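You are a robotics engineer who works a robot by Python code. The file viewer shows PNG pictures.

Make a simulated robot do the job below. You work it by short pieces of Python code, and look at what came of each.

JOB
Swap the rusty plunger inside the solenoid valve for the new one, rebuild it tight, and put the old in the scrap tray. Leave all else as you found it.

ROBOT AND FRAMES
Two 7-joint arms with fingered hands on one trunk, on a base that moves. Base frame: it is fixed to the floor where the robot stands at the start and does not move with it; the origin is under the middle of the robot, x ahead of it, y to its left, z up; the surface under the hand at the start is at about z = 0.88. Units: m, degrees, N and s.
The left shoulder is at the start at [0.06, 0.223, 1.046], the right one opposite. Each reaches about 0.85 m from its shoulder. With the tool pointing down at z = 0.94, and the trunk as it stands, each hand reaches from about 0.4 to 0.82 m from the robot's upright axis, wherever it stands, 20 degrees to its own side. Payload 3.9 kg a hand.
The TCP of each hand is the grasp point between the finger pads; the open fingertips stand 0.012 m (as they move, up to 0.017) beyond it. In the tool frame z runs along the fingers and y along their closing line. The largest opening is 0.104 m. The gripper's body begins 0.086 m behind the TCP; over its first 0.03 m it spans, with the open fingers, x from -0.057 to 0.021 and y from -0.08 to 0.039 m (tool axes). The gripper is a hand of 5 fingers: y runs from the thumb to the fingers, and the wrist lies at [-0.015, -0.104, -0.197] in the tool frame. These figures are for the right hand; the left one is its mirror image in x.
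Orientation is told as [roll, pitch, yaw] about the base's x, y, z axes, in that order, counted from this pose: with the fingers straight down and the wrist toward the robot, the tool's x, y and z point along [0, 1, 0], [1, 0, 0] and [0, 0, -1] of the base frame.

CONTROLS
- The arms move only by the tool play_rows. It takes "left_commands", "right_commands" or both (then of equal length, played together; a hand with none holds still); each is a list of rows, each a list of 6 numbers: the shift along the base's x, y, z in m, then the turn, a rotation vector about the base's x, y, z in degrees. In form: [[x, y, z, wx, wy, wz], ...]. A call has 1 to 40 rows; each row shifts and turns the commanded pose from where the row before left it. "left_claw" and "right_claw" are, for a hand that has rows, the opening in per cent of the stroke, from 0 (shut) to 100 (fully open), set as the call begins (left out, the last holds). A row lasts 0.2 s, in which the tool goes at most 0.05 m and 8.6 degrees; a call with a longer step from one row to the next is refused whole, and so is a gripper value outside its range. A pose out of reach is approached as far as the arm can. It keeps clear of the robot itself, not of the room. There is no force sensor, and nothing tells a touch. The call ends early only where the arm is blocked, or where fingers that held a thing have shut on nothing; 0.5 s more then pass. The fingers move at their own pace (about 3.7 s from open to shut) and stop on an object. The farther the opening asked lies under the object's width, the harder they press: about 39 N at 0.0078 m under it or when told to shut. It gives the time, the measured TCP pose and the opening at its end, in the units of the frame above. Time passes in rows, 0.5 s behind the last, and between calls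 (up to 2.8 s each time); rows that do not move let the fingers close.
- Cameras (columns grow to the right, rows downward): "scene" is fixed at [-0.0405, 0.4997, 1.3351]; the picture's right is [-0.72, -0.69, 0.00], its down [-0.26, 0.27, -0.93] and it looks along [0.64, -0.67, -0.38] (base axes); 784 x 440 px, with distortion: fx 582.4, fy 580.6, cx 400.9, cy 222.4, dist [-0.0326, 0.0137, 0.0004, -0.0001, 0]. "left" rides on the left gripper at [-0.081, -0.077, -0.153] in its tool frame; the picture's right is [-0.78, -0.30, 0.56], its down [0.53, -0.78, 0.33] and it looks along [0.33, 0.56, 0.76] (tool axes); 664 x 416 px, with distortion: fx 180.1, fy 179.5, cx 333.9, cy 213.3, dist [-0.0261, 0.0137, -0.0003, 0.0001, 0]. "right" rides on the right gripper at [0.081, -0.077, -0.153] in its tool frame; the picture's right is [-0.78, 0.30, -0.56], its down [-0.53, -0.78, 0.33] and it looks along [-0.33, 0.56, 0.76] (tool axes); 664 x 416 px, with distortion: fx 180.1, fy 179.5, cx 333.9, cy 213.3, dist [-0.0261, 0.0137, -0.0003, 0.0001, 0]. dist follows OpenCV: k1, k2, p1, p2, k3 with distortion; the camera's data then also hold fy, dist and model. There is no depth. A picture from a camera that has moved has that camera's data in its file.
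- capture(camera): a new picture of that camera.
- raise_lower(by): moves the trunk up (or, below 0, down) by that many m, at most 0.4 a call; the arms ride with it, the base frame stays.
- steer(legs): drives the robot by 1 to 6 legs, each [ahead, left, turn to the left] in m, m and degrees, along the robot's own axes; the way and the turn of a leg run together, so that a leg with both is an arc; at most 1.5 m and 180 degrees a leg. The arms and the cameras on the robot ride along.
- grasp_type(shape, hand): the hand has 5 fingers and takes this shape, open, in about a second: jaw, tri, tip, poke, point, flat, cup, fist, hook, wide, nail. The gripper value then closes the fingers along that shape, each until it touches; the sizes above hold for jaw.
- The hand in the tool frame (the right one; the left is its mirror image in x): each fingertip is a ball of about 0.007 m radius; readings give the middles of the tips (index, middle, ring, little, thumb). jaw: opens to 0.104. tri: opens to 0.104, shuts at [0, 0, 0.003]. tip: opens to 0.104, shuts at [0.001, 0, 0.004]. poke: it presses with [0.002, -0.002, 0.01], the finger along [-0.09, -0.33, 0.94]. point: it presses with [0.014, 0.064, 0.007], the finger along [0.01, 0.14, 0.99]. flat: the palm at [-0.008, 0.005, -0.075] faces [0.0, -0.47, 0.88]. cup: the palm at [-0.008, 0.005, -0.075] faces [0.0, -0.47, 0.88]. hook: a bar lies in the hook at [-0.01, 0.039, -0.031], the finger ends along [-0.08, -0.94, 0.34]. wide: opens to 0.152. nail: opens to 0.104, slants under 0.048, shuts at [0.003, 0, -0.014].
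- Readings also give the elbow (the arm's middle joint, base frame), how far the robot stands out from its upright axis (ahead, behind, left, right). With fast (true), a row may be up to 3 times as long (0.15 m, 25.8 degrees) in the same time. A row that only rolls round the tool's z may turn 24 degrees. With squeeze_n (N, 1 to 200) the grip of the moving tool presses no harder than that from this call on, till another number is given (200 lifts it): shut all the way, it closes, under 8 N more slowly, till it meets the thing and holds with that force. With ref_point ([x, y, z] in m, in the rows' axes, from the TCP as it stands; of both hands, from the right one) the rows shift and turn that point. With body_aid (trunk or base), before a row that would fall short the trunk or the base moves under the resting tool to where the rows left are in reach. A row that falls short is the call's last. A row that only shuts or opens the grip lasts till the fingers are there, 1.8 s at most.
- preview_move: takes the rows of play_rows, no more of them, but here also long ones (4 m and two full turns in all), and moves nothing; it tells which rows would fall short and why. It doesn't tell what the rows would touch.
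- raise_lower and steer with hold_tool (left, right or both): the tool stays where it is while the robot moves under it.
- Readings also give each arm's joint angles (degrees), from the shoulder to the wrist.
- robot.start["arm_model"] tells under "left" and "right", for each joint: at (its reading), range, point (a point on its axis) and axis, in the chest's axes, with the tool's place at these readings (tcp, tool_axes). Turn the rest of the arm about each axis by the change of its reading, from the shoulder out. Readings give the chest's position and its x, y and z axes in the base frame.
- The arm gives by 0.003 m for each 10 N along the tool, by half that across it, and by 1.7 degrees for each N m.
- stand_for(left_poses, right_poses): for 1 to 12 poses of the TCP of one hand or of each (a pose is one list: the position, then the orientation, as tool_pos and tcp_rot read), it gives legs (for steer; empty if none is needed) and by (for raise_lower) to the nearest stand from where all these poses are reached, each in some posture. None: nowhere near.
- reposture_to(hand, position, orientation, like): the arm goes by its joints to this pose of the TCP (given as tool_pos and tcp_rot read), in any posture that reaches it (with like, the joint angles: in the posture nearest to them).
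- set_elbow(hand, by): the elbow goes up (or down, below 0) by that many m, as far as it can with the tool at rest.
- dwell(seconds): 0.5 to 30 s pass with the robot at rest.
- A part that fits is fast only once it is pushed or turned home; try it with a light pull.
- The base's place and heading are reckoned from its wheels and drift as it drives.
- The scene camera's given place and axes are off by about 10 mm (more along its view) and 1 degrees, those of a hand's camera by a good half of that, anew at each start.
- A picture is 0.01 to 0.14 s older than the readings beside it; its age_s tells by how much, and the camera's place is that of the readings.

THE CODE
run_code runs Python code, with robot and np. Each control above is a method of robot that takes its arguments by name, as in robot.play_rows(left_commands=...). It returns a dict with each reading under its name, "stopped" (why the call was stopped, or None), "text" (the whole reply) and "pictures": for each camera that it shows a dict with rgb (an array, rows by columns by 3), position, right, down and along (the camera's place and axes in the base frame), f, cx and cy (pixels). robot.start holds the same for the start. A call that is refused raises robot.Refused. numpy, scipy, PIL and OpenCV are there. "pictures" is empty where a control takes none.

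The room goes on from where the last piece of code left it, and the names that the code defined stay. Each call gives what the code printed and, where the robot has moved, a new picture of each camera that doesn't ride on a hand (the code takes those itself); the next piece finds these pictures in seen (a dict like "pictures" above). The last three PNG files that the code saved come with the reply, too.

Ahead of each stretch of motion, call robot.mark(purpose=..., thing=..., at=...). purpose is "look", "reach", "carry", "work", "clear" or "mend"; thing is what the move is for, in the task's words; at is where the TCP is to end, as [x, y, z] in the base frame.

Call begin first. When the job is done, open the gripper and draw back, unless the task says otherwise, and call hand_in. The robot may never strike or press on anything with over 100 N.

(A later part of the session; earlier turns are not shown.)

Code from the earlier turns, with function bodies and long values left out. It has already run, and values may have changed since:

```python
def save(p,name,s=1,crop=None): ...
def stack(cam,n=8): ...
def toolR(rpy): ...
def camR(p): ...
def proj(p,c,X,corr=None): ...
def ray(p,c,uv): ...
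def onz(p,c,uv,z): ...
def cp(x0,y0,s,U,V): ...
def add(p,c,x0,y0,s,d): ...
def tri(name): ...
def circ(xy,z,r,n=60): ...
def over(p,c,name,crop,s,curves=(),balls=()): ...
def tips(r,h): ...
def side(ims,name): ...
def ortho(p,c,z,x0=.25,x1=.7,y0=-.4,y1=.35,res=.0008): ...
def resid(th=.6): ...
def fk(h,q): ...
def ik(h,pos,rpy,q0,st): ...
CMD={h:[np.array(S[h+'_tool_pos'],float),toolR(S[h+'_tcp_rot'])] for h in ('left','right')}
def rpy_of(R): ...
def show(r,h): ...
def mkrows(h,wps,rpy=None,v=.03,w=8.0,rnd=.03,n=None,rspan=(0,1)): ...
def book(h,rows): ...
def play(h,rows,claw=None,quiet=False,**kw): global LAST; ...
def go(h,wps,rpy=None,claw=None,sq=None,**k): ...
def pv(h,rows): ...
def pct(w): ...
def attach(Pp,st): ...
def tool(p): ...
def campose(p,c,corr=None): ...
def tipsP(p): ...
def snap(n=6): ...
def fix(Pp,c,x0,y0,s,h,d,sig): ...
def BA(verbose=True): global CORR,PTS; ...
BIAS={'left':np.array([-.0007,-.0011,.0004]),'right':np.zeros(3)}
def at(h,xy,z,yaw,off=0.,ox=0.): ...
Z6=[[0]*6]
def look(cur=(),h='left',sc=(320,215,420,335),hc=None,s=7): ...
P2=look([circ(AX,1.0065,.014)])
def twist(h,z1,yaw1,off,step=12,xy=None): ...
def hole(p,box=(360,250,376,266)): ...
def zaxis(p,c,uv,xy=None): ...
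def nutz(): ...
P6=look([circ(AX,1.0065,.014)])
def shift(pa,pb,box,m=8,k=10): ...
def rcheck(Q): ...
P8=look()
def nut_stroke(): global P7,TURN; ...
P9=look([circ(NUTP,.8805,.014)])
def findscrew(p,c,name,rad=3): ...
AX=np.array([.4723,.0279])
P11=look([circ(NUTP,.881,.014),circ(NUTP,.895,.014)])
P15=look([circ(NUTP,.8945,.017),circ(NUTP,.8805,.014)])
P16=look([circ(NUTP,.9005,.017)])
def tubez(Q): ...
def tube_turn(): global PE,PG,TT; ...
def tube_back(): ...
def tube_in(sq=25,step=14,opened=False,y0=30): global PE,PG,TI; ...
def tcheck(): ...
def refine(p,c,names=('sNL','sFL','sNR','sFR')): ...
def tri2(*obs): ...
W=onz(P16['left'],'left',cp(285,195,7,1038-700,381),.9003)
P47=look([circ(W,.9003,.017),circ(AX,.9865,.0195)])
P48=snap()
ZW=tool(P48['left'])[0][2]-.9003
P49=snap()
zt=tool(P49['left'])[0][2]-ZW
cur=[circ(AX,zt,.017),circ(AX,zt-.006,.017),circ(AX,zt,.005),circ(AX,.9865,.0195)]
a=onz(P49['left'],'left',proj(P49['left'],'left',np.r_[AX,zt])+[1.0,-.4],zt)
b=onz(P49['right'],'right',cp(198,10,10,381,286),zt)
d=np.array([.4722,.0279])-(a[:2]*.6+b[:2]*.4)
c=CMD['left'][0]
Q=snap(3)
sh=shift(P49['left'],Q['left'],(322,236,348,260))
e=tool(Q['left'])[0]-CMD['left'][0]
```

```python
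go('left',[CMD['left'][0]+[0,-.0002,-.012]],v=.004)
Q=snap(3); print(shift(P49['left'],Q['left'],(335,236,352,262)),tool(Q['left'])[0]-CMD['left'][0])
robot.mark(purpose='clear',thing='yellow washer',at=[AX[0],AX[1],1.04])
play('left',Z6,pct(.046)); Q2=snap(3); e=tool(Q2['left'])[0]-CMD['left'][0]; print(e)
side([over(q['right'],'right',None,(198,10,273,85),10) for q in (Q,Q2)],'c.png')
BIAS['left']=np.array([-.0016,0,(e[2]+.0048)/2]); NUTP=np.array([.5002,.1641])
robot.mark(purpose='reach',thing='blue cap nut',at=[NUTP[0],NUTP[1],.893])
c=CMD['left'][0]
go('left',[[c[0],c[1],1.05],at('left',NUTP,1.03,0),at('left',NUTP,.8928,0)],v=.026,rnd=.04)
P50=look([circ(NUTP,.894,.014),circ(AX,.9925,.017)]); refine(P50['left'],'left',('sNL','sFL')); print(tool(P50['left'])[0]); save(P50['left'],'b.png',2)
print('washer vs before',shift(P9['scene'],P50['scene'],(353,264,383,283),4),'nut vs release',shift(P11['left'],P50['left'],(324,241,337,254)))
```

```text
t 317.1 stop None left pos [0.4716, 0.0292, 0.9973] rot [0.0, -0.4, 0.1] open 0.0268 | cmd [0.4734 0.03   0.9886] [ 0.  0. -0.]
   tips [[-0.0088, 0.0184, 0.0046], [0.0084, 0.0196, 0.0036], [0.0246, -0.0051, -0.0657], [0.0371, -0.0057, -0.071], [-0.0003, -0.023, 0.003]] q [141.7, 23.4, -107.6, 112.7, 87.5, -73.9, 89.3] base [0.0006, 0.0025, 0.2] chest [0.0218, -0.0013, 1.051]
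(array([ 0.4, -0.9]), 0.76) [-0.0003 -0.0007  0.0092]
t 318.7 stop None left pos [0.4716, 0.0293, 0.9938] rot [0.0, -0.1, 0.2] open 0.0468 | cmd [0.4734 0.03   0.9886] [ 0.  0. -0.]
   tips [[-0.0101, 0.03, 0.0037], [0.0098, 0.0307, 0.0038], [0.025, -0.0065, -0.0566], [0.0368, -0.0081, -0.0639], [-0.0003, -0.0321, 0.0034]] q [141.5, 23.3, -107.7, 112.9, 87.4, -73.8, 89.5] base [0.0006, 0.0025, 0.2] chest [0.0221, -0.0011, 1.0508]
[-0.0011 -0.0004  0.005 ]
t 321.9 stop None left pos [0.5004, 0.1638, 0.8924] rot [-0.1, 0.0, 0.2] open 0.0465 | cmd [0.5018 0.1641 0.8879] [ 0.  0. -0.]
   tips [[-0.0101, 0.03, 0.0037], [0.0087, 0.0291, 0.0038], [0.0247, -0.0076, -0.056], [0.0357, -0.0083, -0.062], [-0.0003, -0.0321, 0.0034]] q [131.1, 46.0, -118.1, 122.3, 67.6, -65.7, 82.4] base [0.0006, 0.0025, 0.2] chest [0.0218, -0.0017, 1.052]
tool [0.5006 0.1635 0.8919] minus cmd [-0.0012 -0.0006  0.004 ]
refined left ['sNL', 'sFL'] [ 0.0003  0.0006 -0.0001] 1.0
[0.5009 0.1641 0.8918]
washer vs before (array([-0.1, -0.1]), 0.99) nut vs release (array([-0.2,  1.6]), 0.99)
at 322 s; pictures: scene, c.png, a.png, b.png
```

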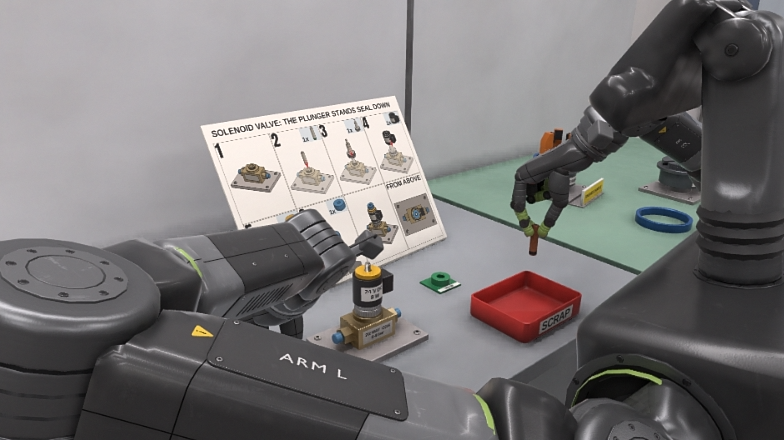

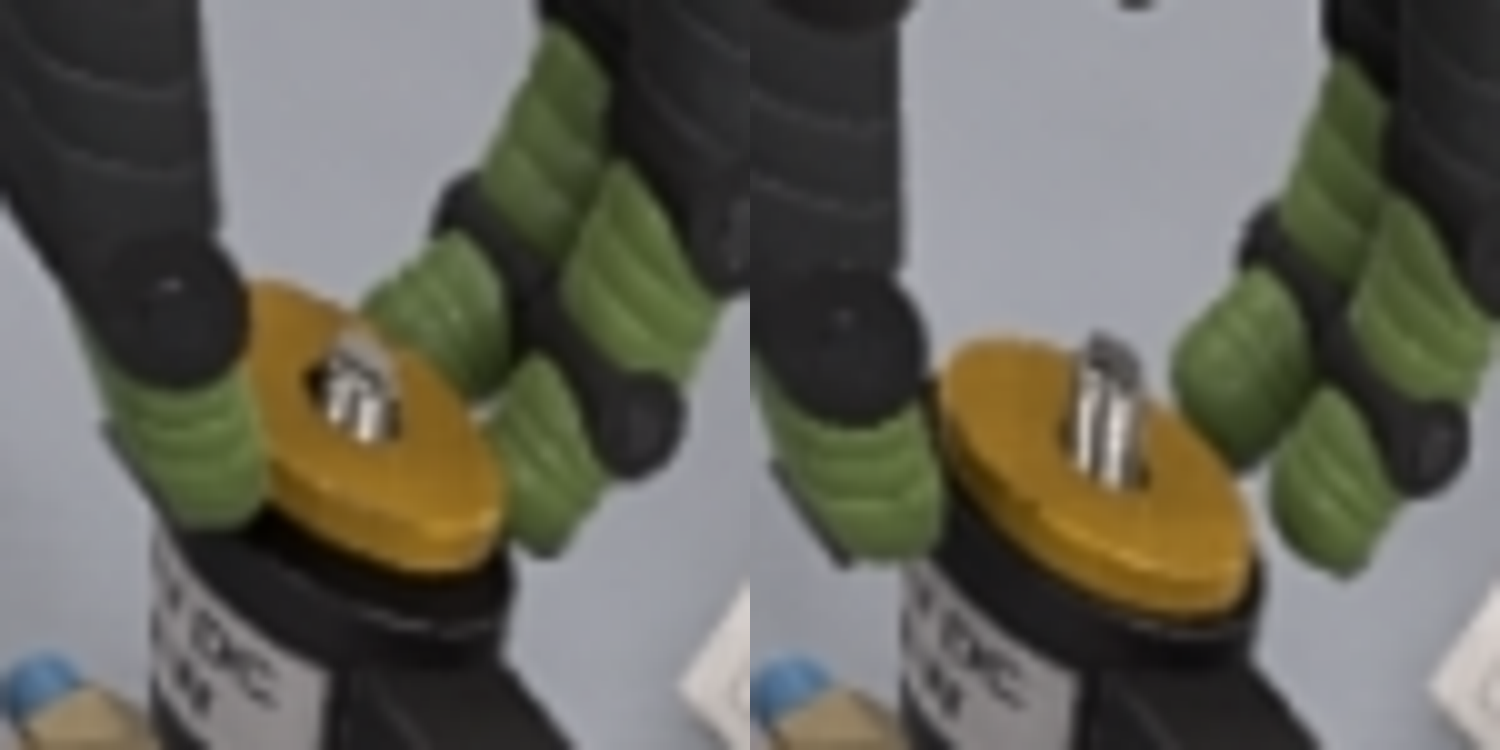

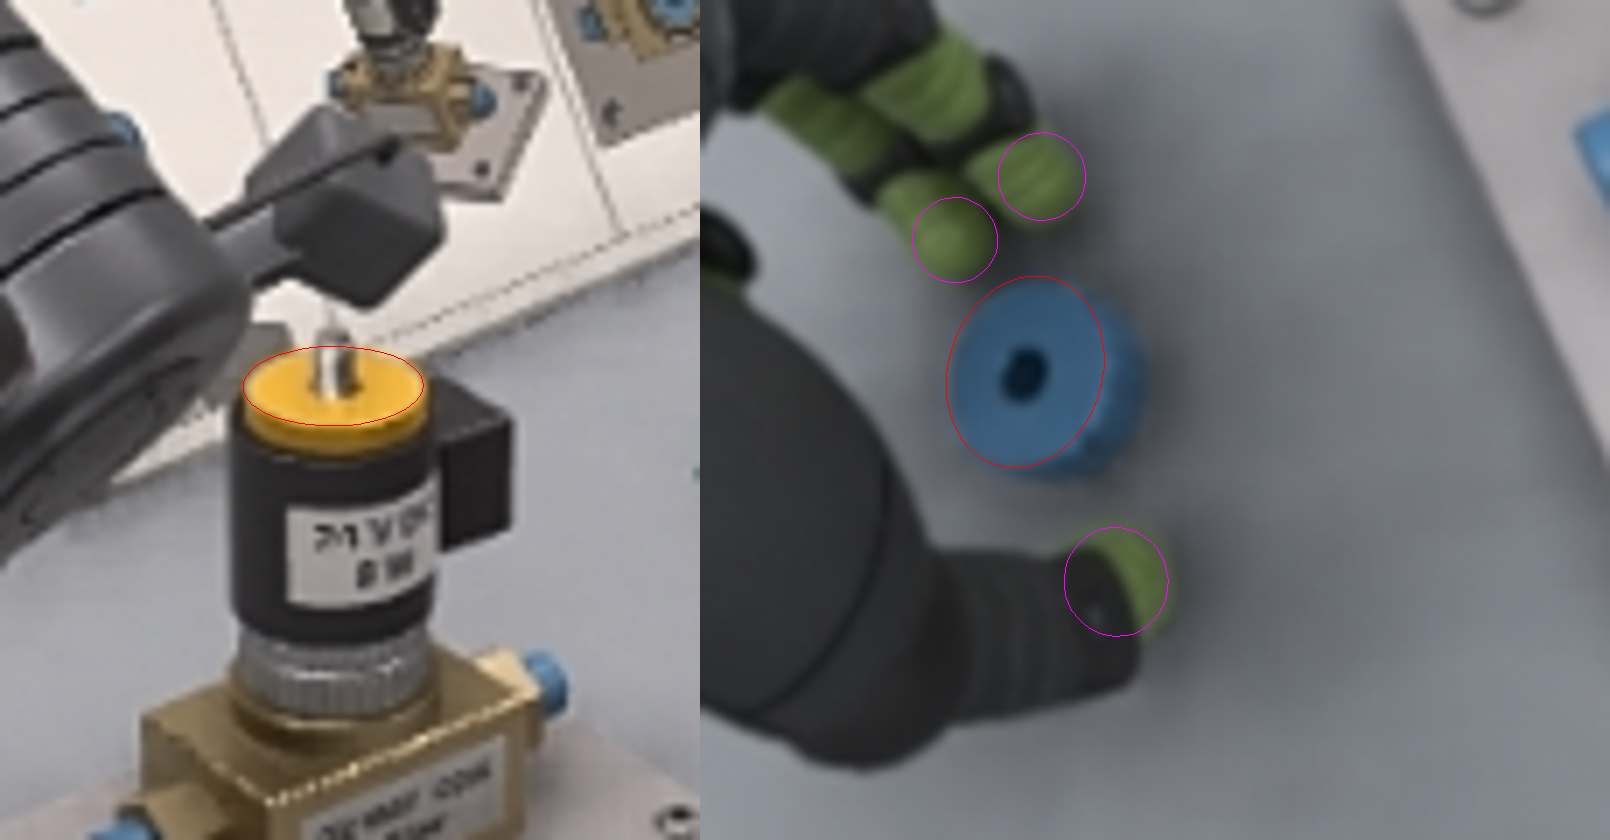

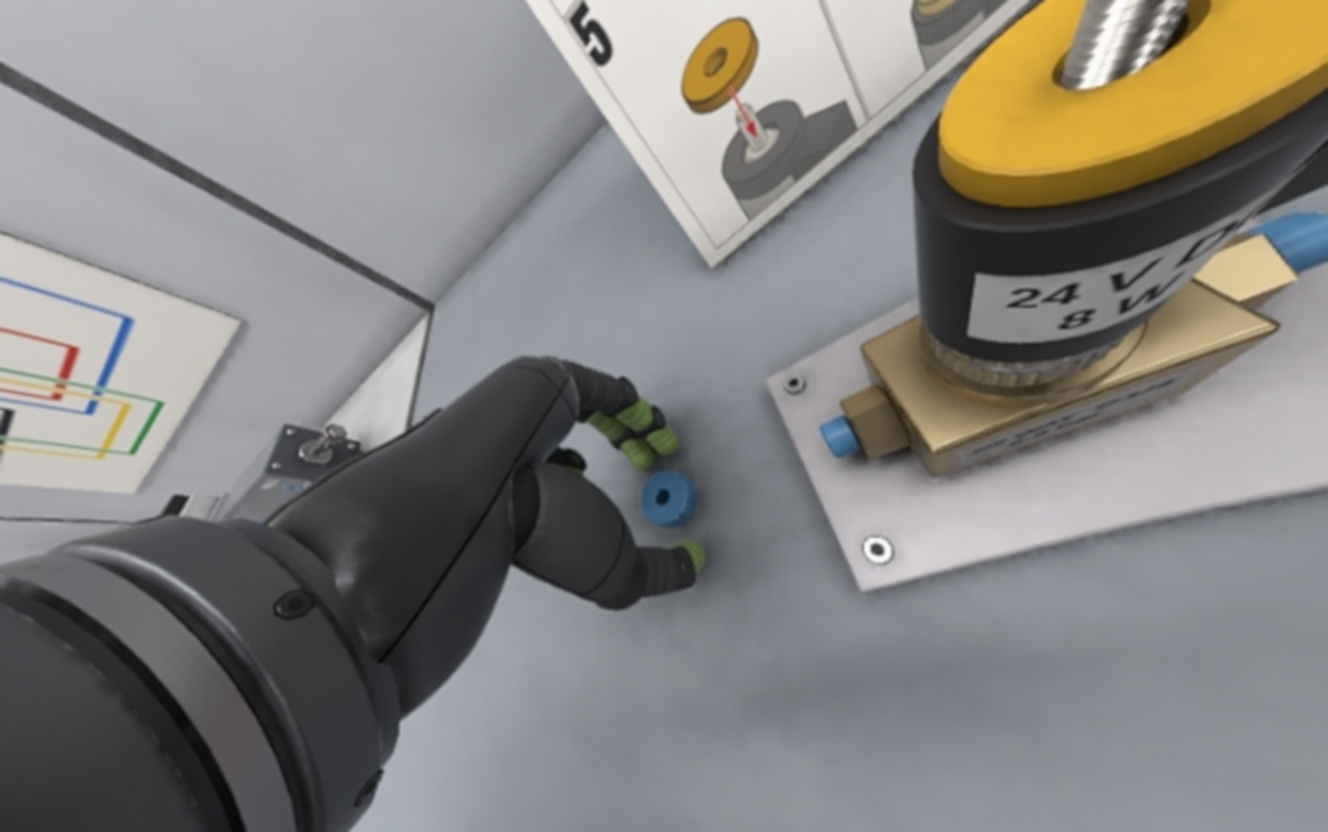

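```python
play('left',[[-.0008,0,.001,0,0,0]]+Z6*6,0,squeeze_n=20)
P51=snap(); refine(P51['left'],'left',('sNL','sFL')); ZN=tool(P51['left'])[0][2]-.8803; print('nut bottom under TCP',ZN)
robot.mark(purpose='carry',thing='blue cap nut: put it on the stud',at=[AX[0],AX[1],1.009])
c=CMD['left'][0]; BIAS['left']=np.array([-.001,-.0017,.005])
go('left',[[c[0],c[1],1.04],at('left',AX,1.052,0,.0003),at('left',AX,1.0062+ZN,0,.0003)],v=.022,rnd=.04)
P52=snap(); refine(P52['left'],'left',('sNR','sFR')); refine(P52['right'],'right',('sNL','sNR','sFR'))
zb=tool(P52['left'])[0][2]-ZN; zt=zb+.014; print(tool(P52['left'])[0],zb)
cur=[circ(AX,zt,.014),circ(AX,zb,.014),circ(AX,zt,.004),circ(AX,.9925,.017)]
side([over(P52['left'],'left',None,(305,215,380,290),10,cur),over(P52['right'],'right',None,(198,0,273,75),10,cur)],'a.png')
side([over(P52['left'],'left',None,(305,215,380,290),10),over(P52['right'],'right',None,(198,0,273,75),10)],'b.png')
```

```text
t 323.7 stop None left pos [0.5004, 0.1639, 0.8928] rot [-0.1, -0.1, 0.3] open 0.018 | cmd [0.501  0.1641 0.8889] [ 0.  0. -0.]
   tips [[-0.0102, 0.0149, 0.0038], [0.0084, 0.0155, 0.0043], [0.0248, -0.0068, -0.0601], [0.0361, -0.0081, -0.0657], [0.0007, -0.019, 0.0027]] q [131.1, 46.0, -118.0, 122.3, 67.6, -65.7, 82.4] base [0.0006, 0.0025, 0.2] chest [0.0217, -0.0018, 1.052]
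refined left ['sNL', 'sFL'] [ 0.0002  0.0005 -0.0002] 0.8
nut bottom under TCP 0.011806978239168209
t 327.3 stop None left pos [0.4721, 0.0298, 1.0182] rot [0.0, -0.1, 0.3] open 0.0172 | cmd [0.473  0.0296 1.013 ] [ 0.  0. -0.]
   tips [[-0.0088, 0.0152, 0.0038], [0.009, 0.0148, 0.0038], [0.0259, -0.0047, -0.0652], [0.0377, -0.0059, -0.0694], [0.0007, -0.019, 0.0027]] q [143.2, 23.5, -106.1, 110.5, 90.5, -75.4, 86.4] base [0.0006, 0.0025, 0.2] chest [0.0215, -0.0007, 1.0529]
refined left ['sNR', 'sFR'] [ 0.0003  0.0006 -0.0001] 1.0
refined right ['sNL', 'sNR', 'sFR'] [0.0004 0.0001 0.0001] 0.6
[0.4732 0.0296 1.0183] 1.0064963063157455
at 327 s; pictures: scene, a.png, b.png
```

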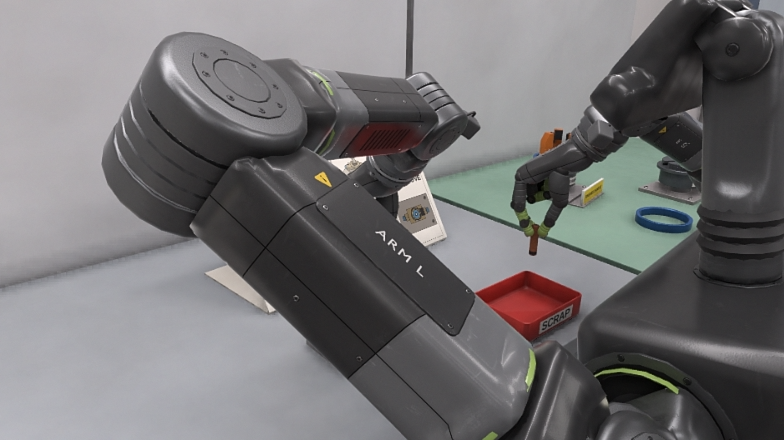

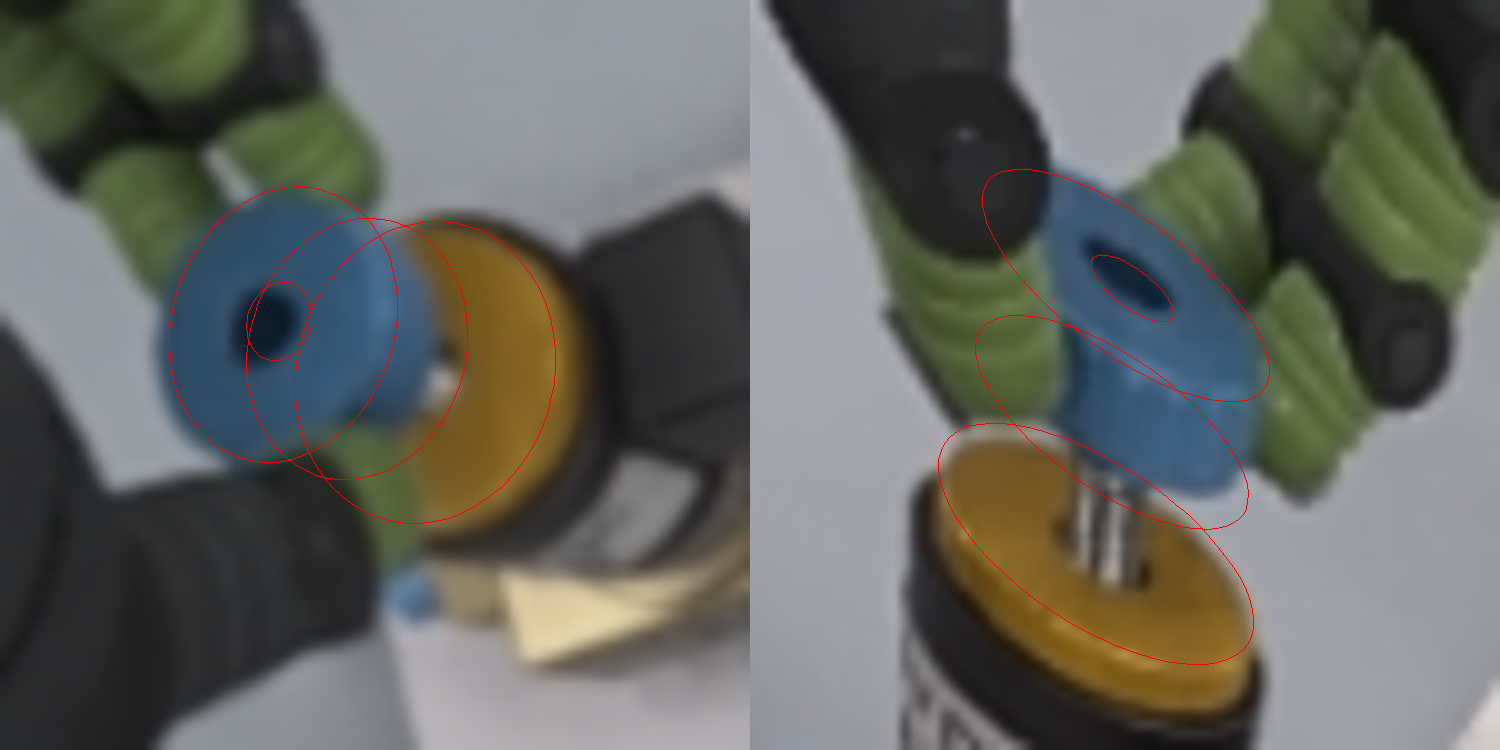

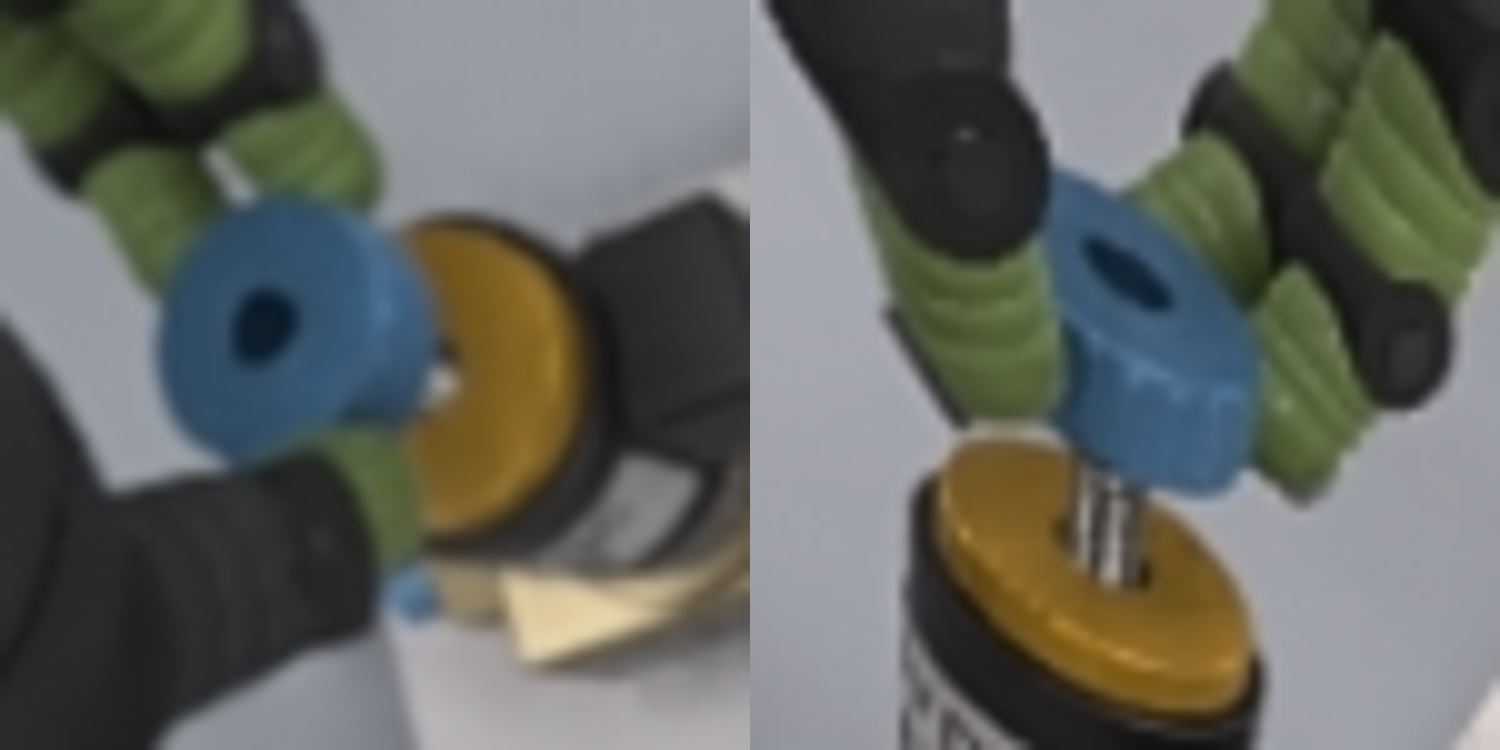

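```python
ul=cp(305,215,10,266,326); ur=cp(198,0,10,377,273)
print(onz(P52['left'],'left',ul,zt),onz(P52['right'],'right',ur,zt),tri2((P52['left'],'left',ul),(P52['right'],'right',ur)))
print('stud foot in right',onz(P52['right'],'right',cp(198,0,10,359,555),.9925))
# the same hole when the nut was on its thread
for Q,z in ((P6,1.0086),(P8,1.0097)):
    refine(Q['left'],'left',('sNR','sFR')); u=np.array(ul)+shift(P52['left'],Q['left'],(324,240,338,254))[0]; print(onz(Q['left'],'left',u,z))
```

```text
[0.4726 0.0295 1.0205] [0.4734 0.0298 1.0205] [0.4723 0.029  1.0212]
stud foot in right [0.4719 0.0267 0.9925]
refined left ['sNR', 'sFR'] [ 0.0003  0.0004 -0.0001] 0.8
[0.4725 0.0288 1.0086]
refined left ['sNR', 'sFR'] [0.001  0.0007 0.    ] 1.7
[0.4722 0.0281 1.0097]
at 327 s; pictures: none, as the robot has not moved
```

```python
c=CMD['left'][0]; d=[-.0004,-.0014]
go('left',[c+[d[0],d[1],-.0015],c+[d[0],d[1],-.0118]],v=.0025,rnd=.001)
P53=snap(); refine(P53['left'],'left',('sNR','sFR')); refine(P53['right'],'right',('sNL','sNR','sFR'))
print(shift(P52['left'],P53['left'],(324,240,338,254)),tool(P53['left'])[0],tool(P53['left'])[0]-CMD['left'][0])
cur=[circ(AX,1.0104,.014),circ(AX,1.0104,.004),circ(AX,.9925,.017)]
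side([over(P53['left'],'left',None,(305,215,380,290),10,cur),over(P53['right'],'right',None,(198,0,273,75),10,cur)],'a.png')
```

```text
t 329.0 stop None left pos [0.4718, 0.0275, 1.0078] rot [-0.1, -0.3, 0.3] open 0.0173 | cmd [0.4726 0.0282 1.0012] [ 0.  0. -0.]
   tips [[-0.0102, 0.0145, 0.0035], [0.009, 0.0148, 0.0038], [0.0246, -0.0053, -0.0672], [0.037, -0.0049, -0.0699], [0.0002, -0.0195, 0.0028]] q [142.2, 23.2, -106.6, 111.5, 88.9, -74.8, 88.2] base [0.0006, 0.0025, 0.2] chest [0.0214, -0.0006, 1.053]
refined left ['sNR', 'sFR'] [0.0006 0.0009 0.0001] 1.5
refined right ['sNL', 'sNR', 'sFR'] [0.0004 0.0002 0.0001] 0.8
(array([-0.5,  0.1]), 0.98) [0.473  0.028  1.0076] [ 0.0004 -0.0002  0.0064]
at 329 s; pictures: scene, a.png
```

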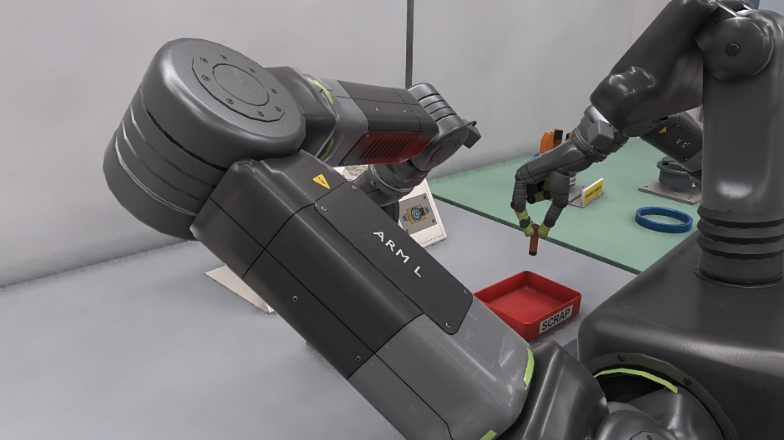

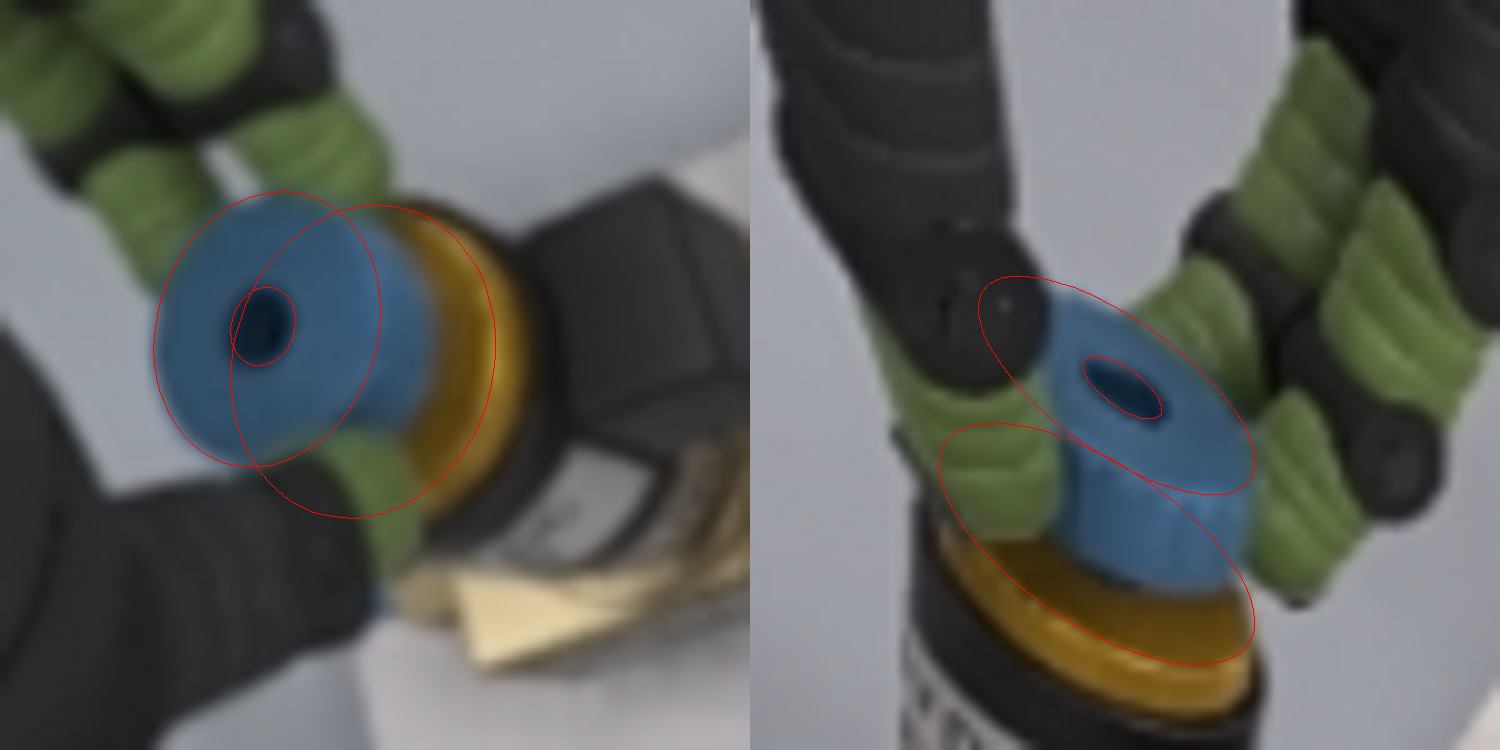

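```python
robot.mark(purpose='work',thing='blue cap nut: screw it on tight',at=[AX[0],AX[1],1.005])
BIAS['left']=np.array([-.001,-.0008,.005])
play('left',twist('left',1.0054,-150,.0002,12)); NI=150; print(NI,nutz())
def nut_in(sq=25,step=14,y0=30,y1=-150):
    global NI,PE,PG
    zg=1.0045+max(0,1080-NI)/360*.00125
    play('left',Z6,pct(.038),quiet=True)
    play('left',twist('left',zg,y0,.0005,18),quiet=True)
    play('left',Z6,0,squeeze_n=sq,quiet=True); PG=snap(4)
    play('left',twist('left',zg-.0011,y1,.0005,step)); NI+=y0-y1
    PE=snap(4); print(NI,nutz(),tool(PG['left'])[0],tool(PE['left'])[0]-CMD['left'][0])
nut_in(); nut_in()
```

```text
t 332.1 stop None left pos [0.4707, 0.0283, 1.0069] rot [0.1, -0.4, -149.7] open 0.0179 | cmd [0.4735 0.0288 1.0004] [   0.    0. -150.]
   tips [[-0.0102, 0.0145, 0.0035], [0.009, 0.0148, 0.0038], [0.0246, -0.0053, -0.0672], [0.037, -0.0049, -0.0699], [0.0002, -0.0195, 0.0028]] q [111.7, 14.3, -78.9, 64.6, 133.7, -108.2, -85.3] base [0.0006, 0.0025, 0.2] chest [0.0221, -0.0026, 1.0503]
150 [0.472  0.0276 1.0101]
t 341.3 stop None left pos [0.4714, 0.0289, 1.0041] rot [0.3, -0.1, -149.8] open 0.0156 | cmd [0.4737 0.029  1.0016] [   0.    0. -150.]
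   tips [[-0.0106, 0.0146, 0.0045], [0.0096, 0.0163, 0.0044], [0.0246, -0.0048, -0.0648], [0.0371, -0.0053, -0.0693], [0.0017, -0.0186, 0.0015]] q [110.8, 14.3, -78.5, 64.5, 132.8, -108.3, -85.7] base [0.0006, 0.0026, 0.2] chest [0.0211, -0.0011, 1.054]
330 [0.4722 0.0278 1.0095] [0.4723 0.0272 1.0074] [-0.002  -0.0001  0.0037]
t 350.6 stop None left pos [0.472, 0.0284, 1.0035] rot [0.3, -0.2, -149.7] open 0.0152 | cmd [0.4737 0.029  1.001 ] [   0.    0. -150.]
   tips [[-0.0095, 0.0142, 0.0039], [0.0092, 0.015, 0.0043], [0.025, -0.0042, -0.0649], [0.0367, -0.0042, -0.0712], [0.001, -0.0181, 0.0037]] q [111.6, 14.6, -79.5, 64.8, 133.7, -107.6, -85.9] base [0.0006, 0.0026, 0.2] chest [0.0207, -0.0003, 1.051]
510 [0.4723 0.0279 1.0088] [0.4733 0.0275 1.0053] [-0.002  -0.0005  0.0032]
at 351 s; pictures: scene
```

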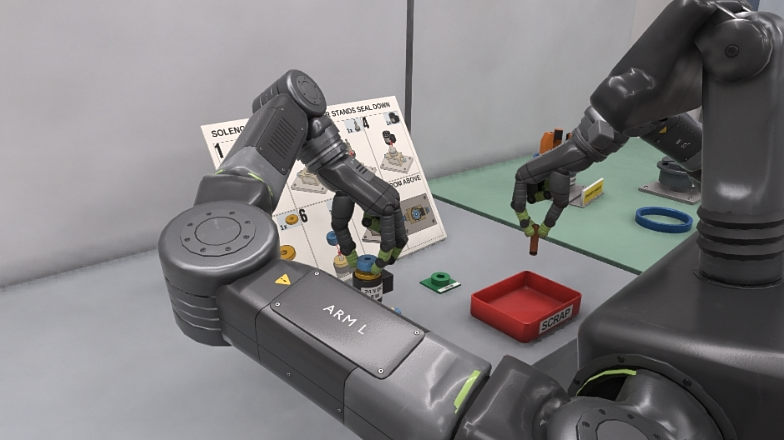

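```python
BIAS['left']=np.array([-.0012,-.0007,.0035])
nut_in(); nut_in(); nut_in(30,12)
def ncheck():
    print('finger shift',shift(PG['left'],PE['left'],(318,210,340,230)),'thumb',shift(PG['left'],PE['left'],(318,262,348,285)),'nut vs start',shift(P2['scene'],PE['scene'],(361,255,374,270),4,20))
    side([over(Q['scene'],'scene',None,(345,245,395,300),12) for Q in (P2,PE)],'b.png')
    side([over(Q['left'],'left',None,(295,205,375,290),9) for Q in (PG,PE)],'a.png')
ncheck()
```

```text
t 360.2 stop None left pos [0.4722, 0.0277, 1.0054] rot [0.0, -0.2, -150.1] open 0.0171 | cmd [0.4739 0.0289 1.0019] [   0.    0. -150.]
   tips [[-0.0099, 0.0156, 0.0034], [0.0072, 0.0158, 0.0043], [0.0251, -0.0038, -0.0664], [0.0368, -0.0064, -0.07], [-0.0015, -0.0182, 0.0021]] q [112.2, 14.2, -80.6, 64.0, 134.6, -107.9, -86.7] base [0.0006, 0.0025, 0.2] chest [0.0224, -0.0016, 1.0527]
690 [0.4722 0.0278 1.0083] [0.4736 0.027  1.0047] [-0.0015 -0.0008  0.0039]
t 369.9 stop None left pos [0.472, 0.0284, 1.0042] rot [0.1, -0.7, -150.1] open 0.0177 | cmd [0.4739 0.0289 1.0013] [   0.    0. -150.]
   tips [[-0.0082, 0.0157, 0.0037], [0.0087, 0.0155, 0.0038], [0.025, -0.004, -0.0659], [0.0364, -0.006, -0.071], [-0.0007, -0.0177, 0.0016]] q [112.0, 14.2, -80.3, 64.0, 134.5, -108.0, -86.7] base [0.0006, 0.0025, 0.2] chest [0.0227, -0.0011, 1.0509]
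870 [0.472  0.0276 1.0076] [0.4733 0.0283 1.0051] [-0.0018 -0.0005  0.0032]
t 379.9 stop None left pos [0.4724, 0.0289, 1.0028] rot [0.2, -0.5, -149.7] open 0.0179 | cmd [0.4739 0.0289 1.0006] [   0.    0. -150.]
   tips [[-0.0085, 0.0165, 0.0041], [0.0108, 0.0158, 0.0036], [0.0255, -0.005, -0.0657], [0.0372, -0.0061, -0.0701], [-0.0004, -0.0165, 0.0012]] q [111.5, 14.4, -79.6, 64.4, 133.8, -107.9, -86.2] base [0.0006, 0.0025, 0.2] chest [0.02, -0.0012, 1.0505]
1050 [0.4721 0.0277 1.0071] [0.4728 0.0274 1.0037] [-0.0017  0.0002  0.0027]
finger shift (array([-0.7,  0. ]), 0.98) thumb (array([-1. , -1.6]), 0.99) nut vs start (array([-0.05, -0.1 ]), 0.98)
at 380 s; pictures: scene, b.png, a.png
```

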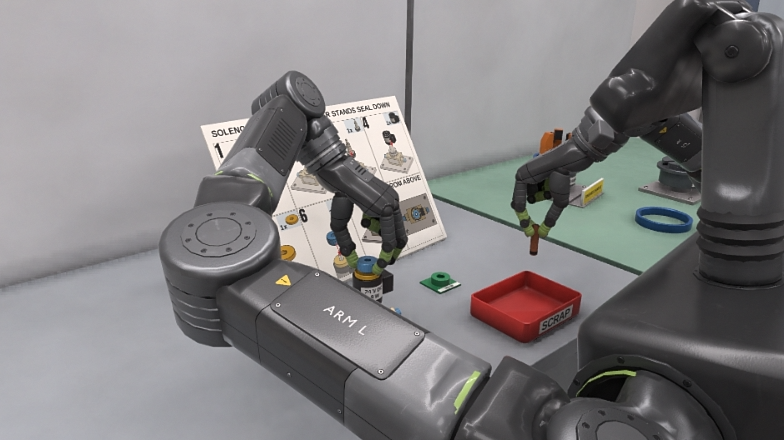

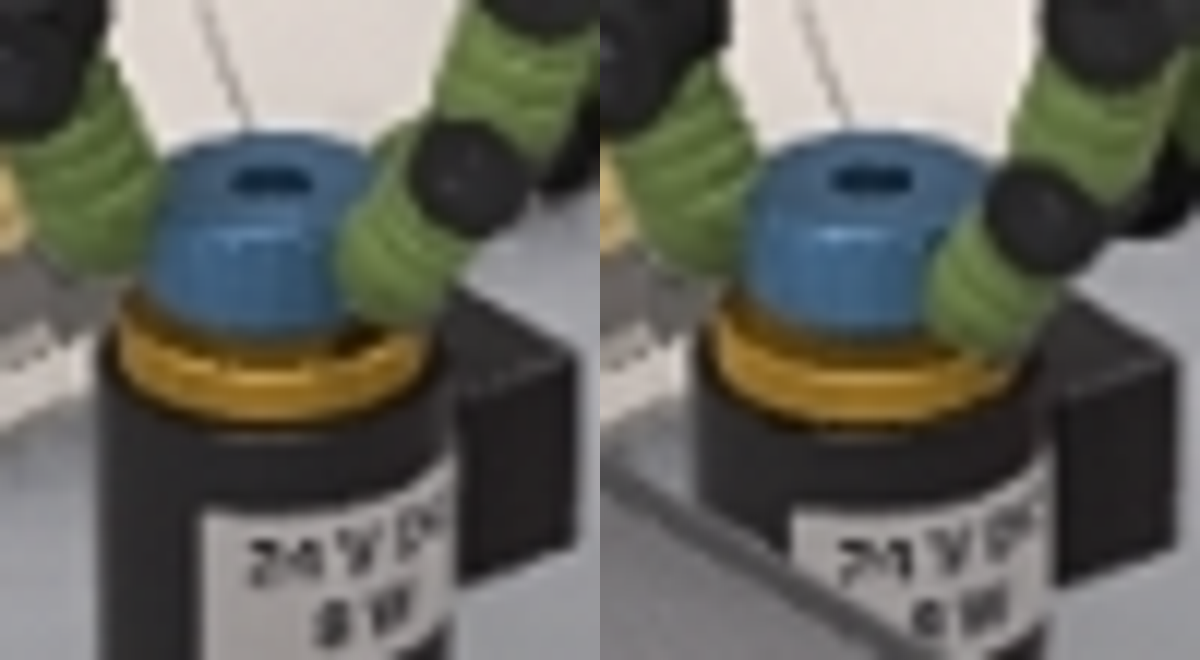

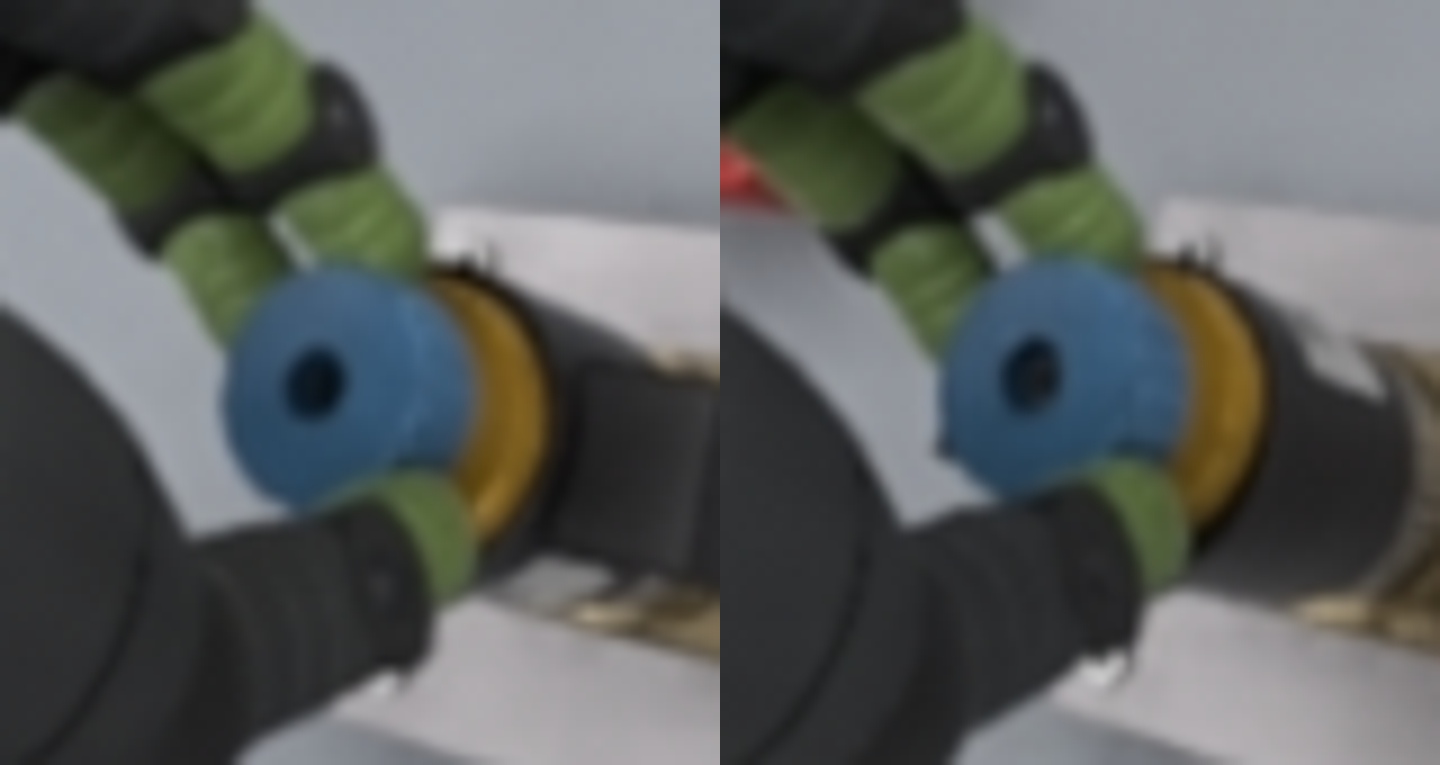

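```python
BIAS['left'][2]=.0028
nut_in(36,9,y0=-55); ncheck()
```

```text
t 388.2 stop None left pos [0.4757, 0.027, 1.0041] rot [0.0, -0.3, -150.0] open 0.0179 | cmd [0.4739 0.0289 1.0007] [   0.    0. -150.]
   tips [[-0.0093, 0.0178, 0.0042], [0.0111, 0.0122, 0.0033], [0.0257, -0.0056, -0.0652], [0.0371, -0.0057, -0.0699], [-0.005, -0.0158, 0.0025]] q [111.7, 14.0, -80.2, 63.8, 133.8, -107.8, -86.7] base [0.0005, 0.0026, 0.2] chest [0.0224, -0.0005, 1.0523]
1145 [0.4723 0.0279 1.007 ] [0.4741 0.0286 1.0037] [ 0.0013 -0.0022  0.0035]
finger shift (array([ 0. , -1.2]), 0.94) thumb (array([ 2. , -3.7]), 0.95) nut vs start (array([-0.1 ,  0.05]), 0.99)
at 388 s; pictures: scene, b.png, a.png
```

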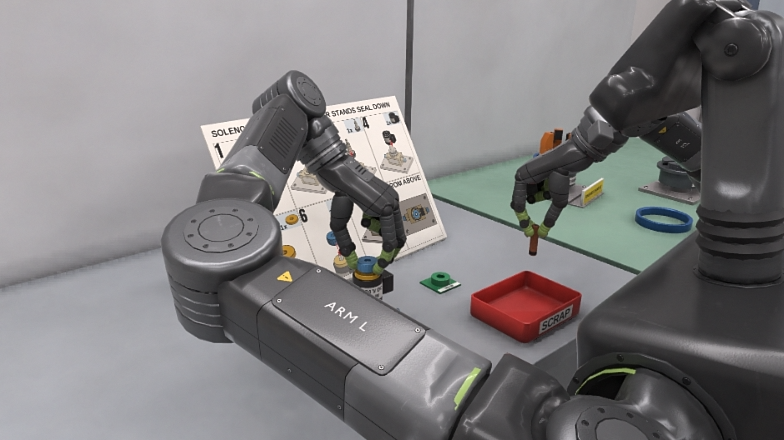

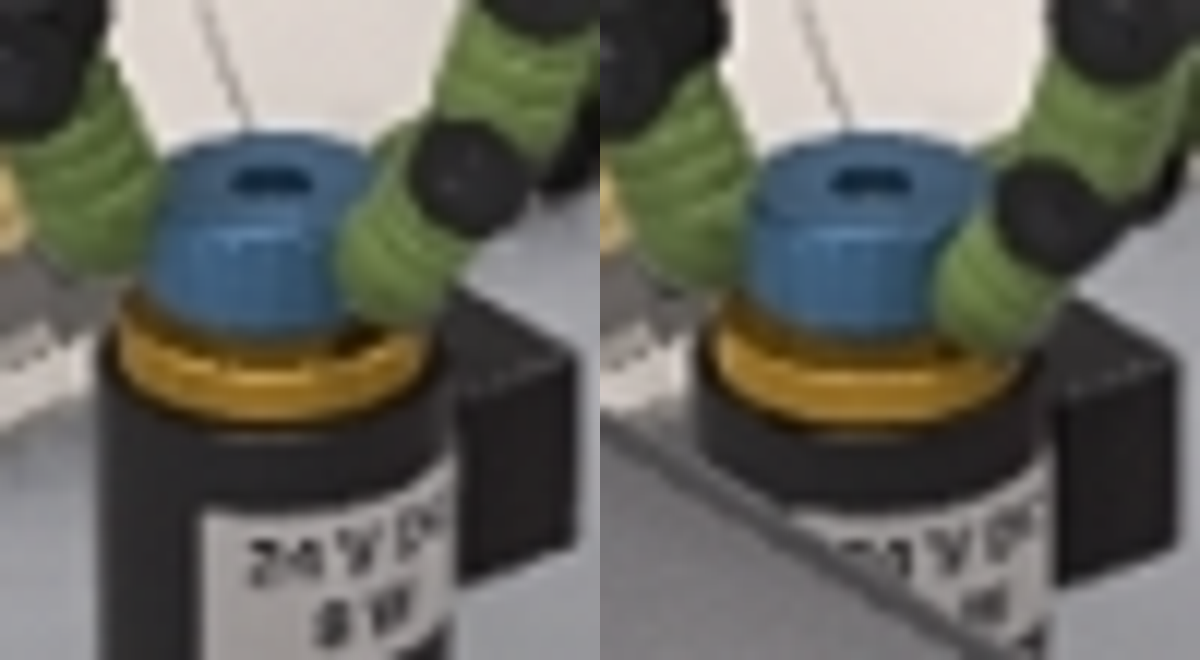

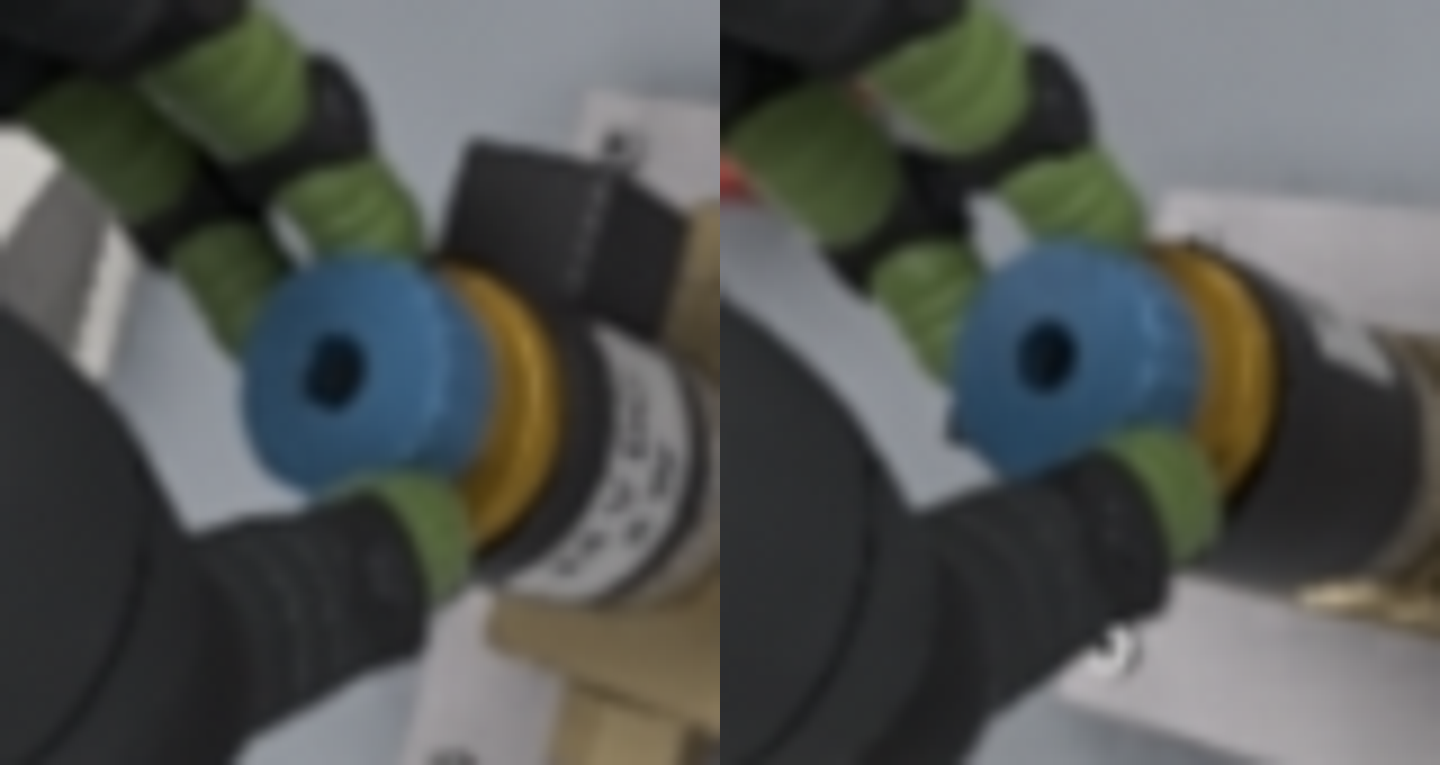

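```python
PG=PE; rows=twist('left',1.0034,-164,.0005,5); pv('left',rows)
play('left',rows); PE=snap(4); print(nutz()); ncheck()
side([over(Q['scene'],'scene',None,(352,252,384,280),18) for Q in (P2,PG,PE)],'b.png')
side([over(Q['right'],'right',None,(215,18,260,68),14) for Q in (PG,PE)],'c.png')
```

```text
every row is in reach
t 389.4 stop None left pos [0.4756, 0.0271, 1.0039] rot [0.0, -0.2, -163.4] open 0.0179 | cmd [0.474  0.0287 1.0006] [   0.    0. -164.]
   tips [[-0.0081, 0.0188, 0.004], [0.0122, 0.0121, 0.0029], [0.0257, -0.0056, -0.0652], [0.0371, -0.0057, -0.0699], [0.0006, -0.0148, 0.0009]] q [114.0, 9.7, -84.4, 58.6, 135.7, -114.6, -99.9] base [0.0006, 0.0025, 0.2] chest [0.0218, -0.0015, 1.0515]
[0.4724 0.028  1.007 ]
finger shift (array([-1. , -0.4]), 0.88) thumb (array([-5.1,  2.2]), 0.97) nut vs start (array([ 0.4 , -0.05]), 0.91)
at 389 s; pictures: scene, a.png, b.png, c.png
```

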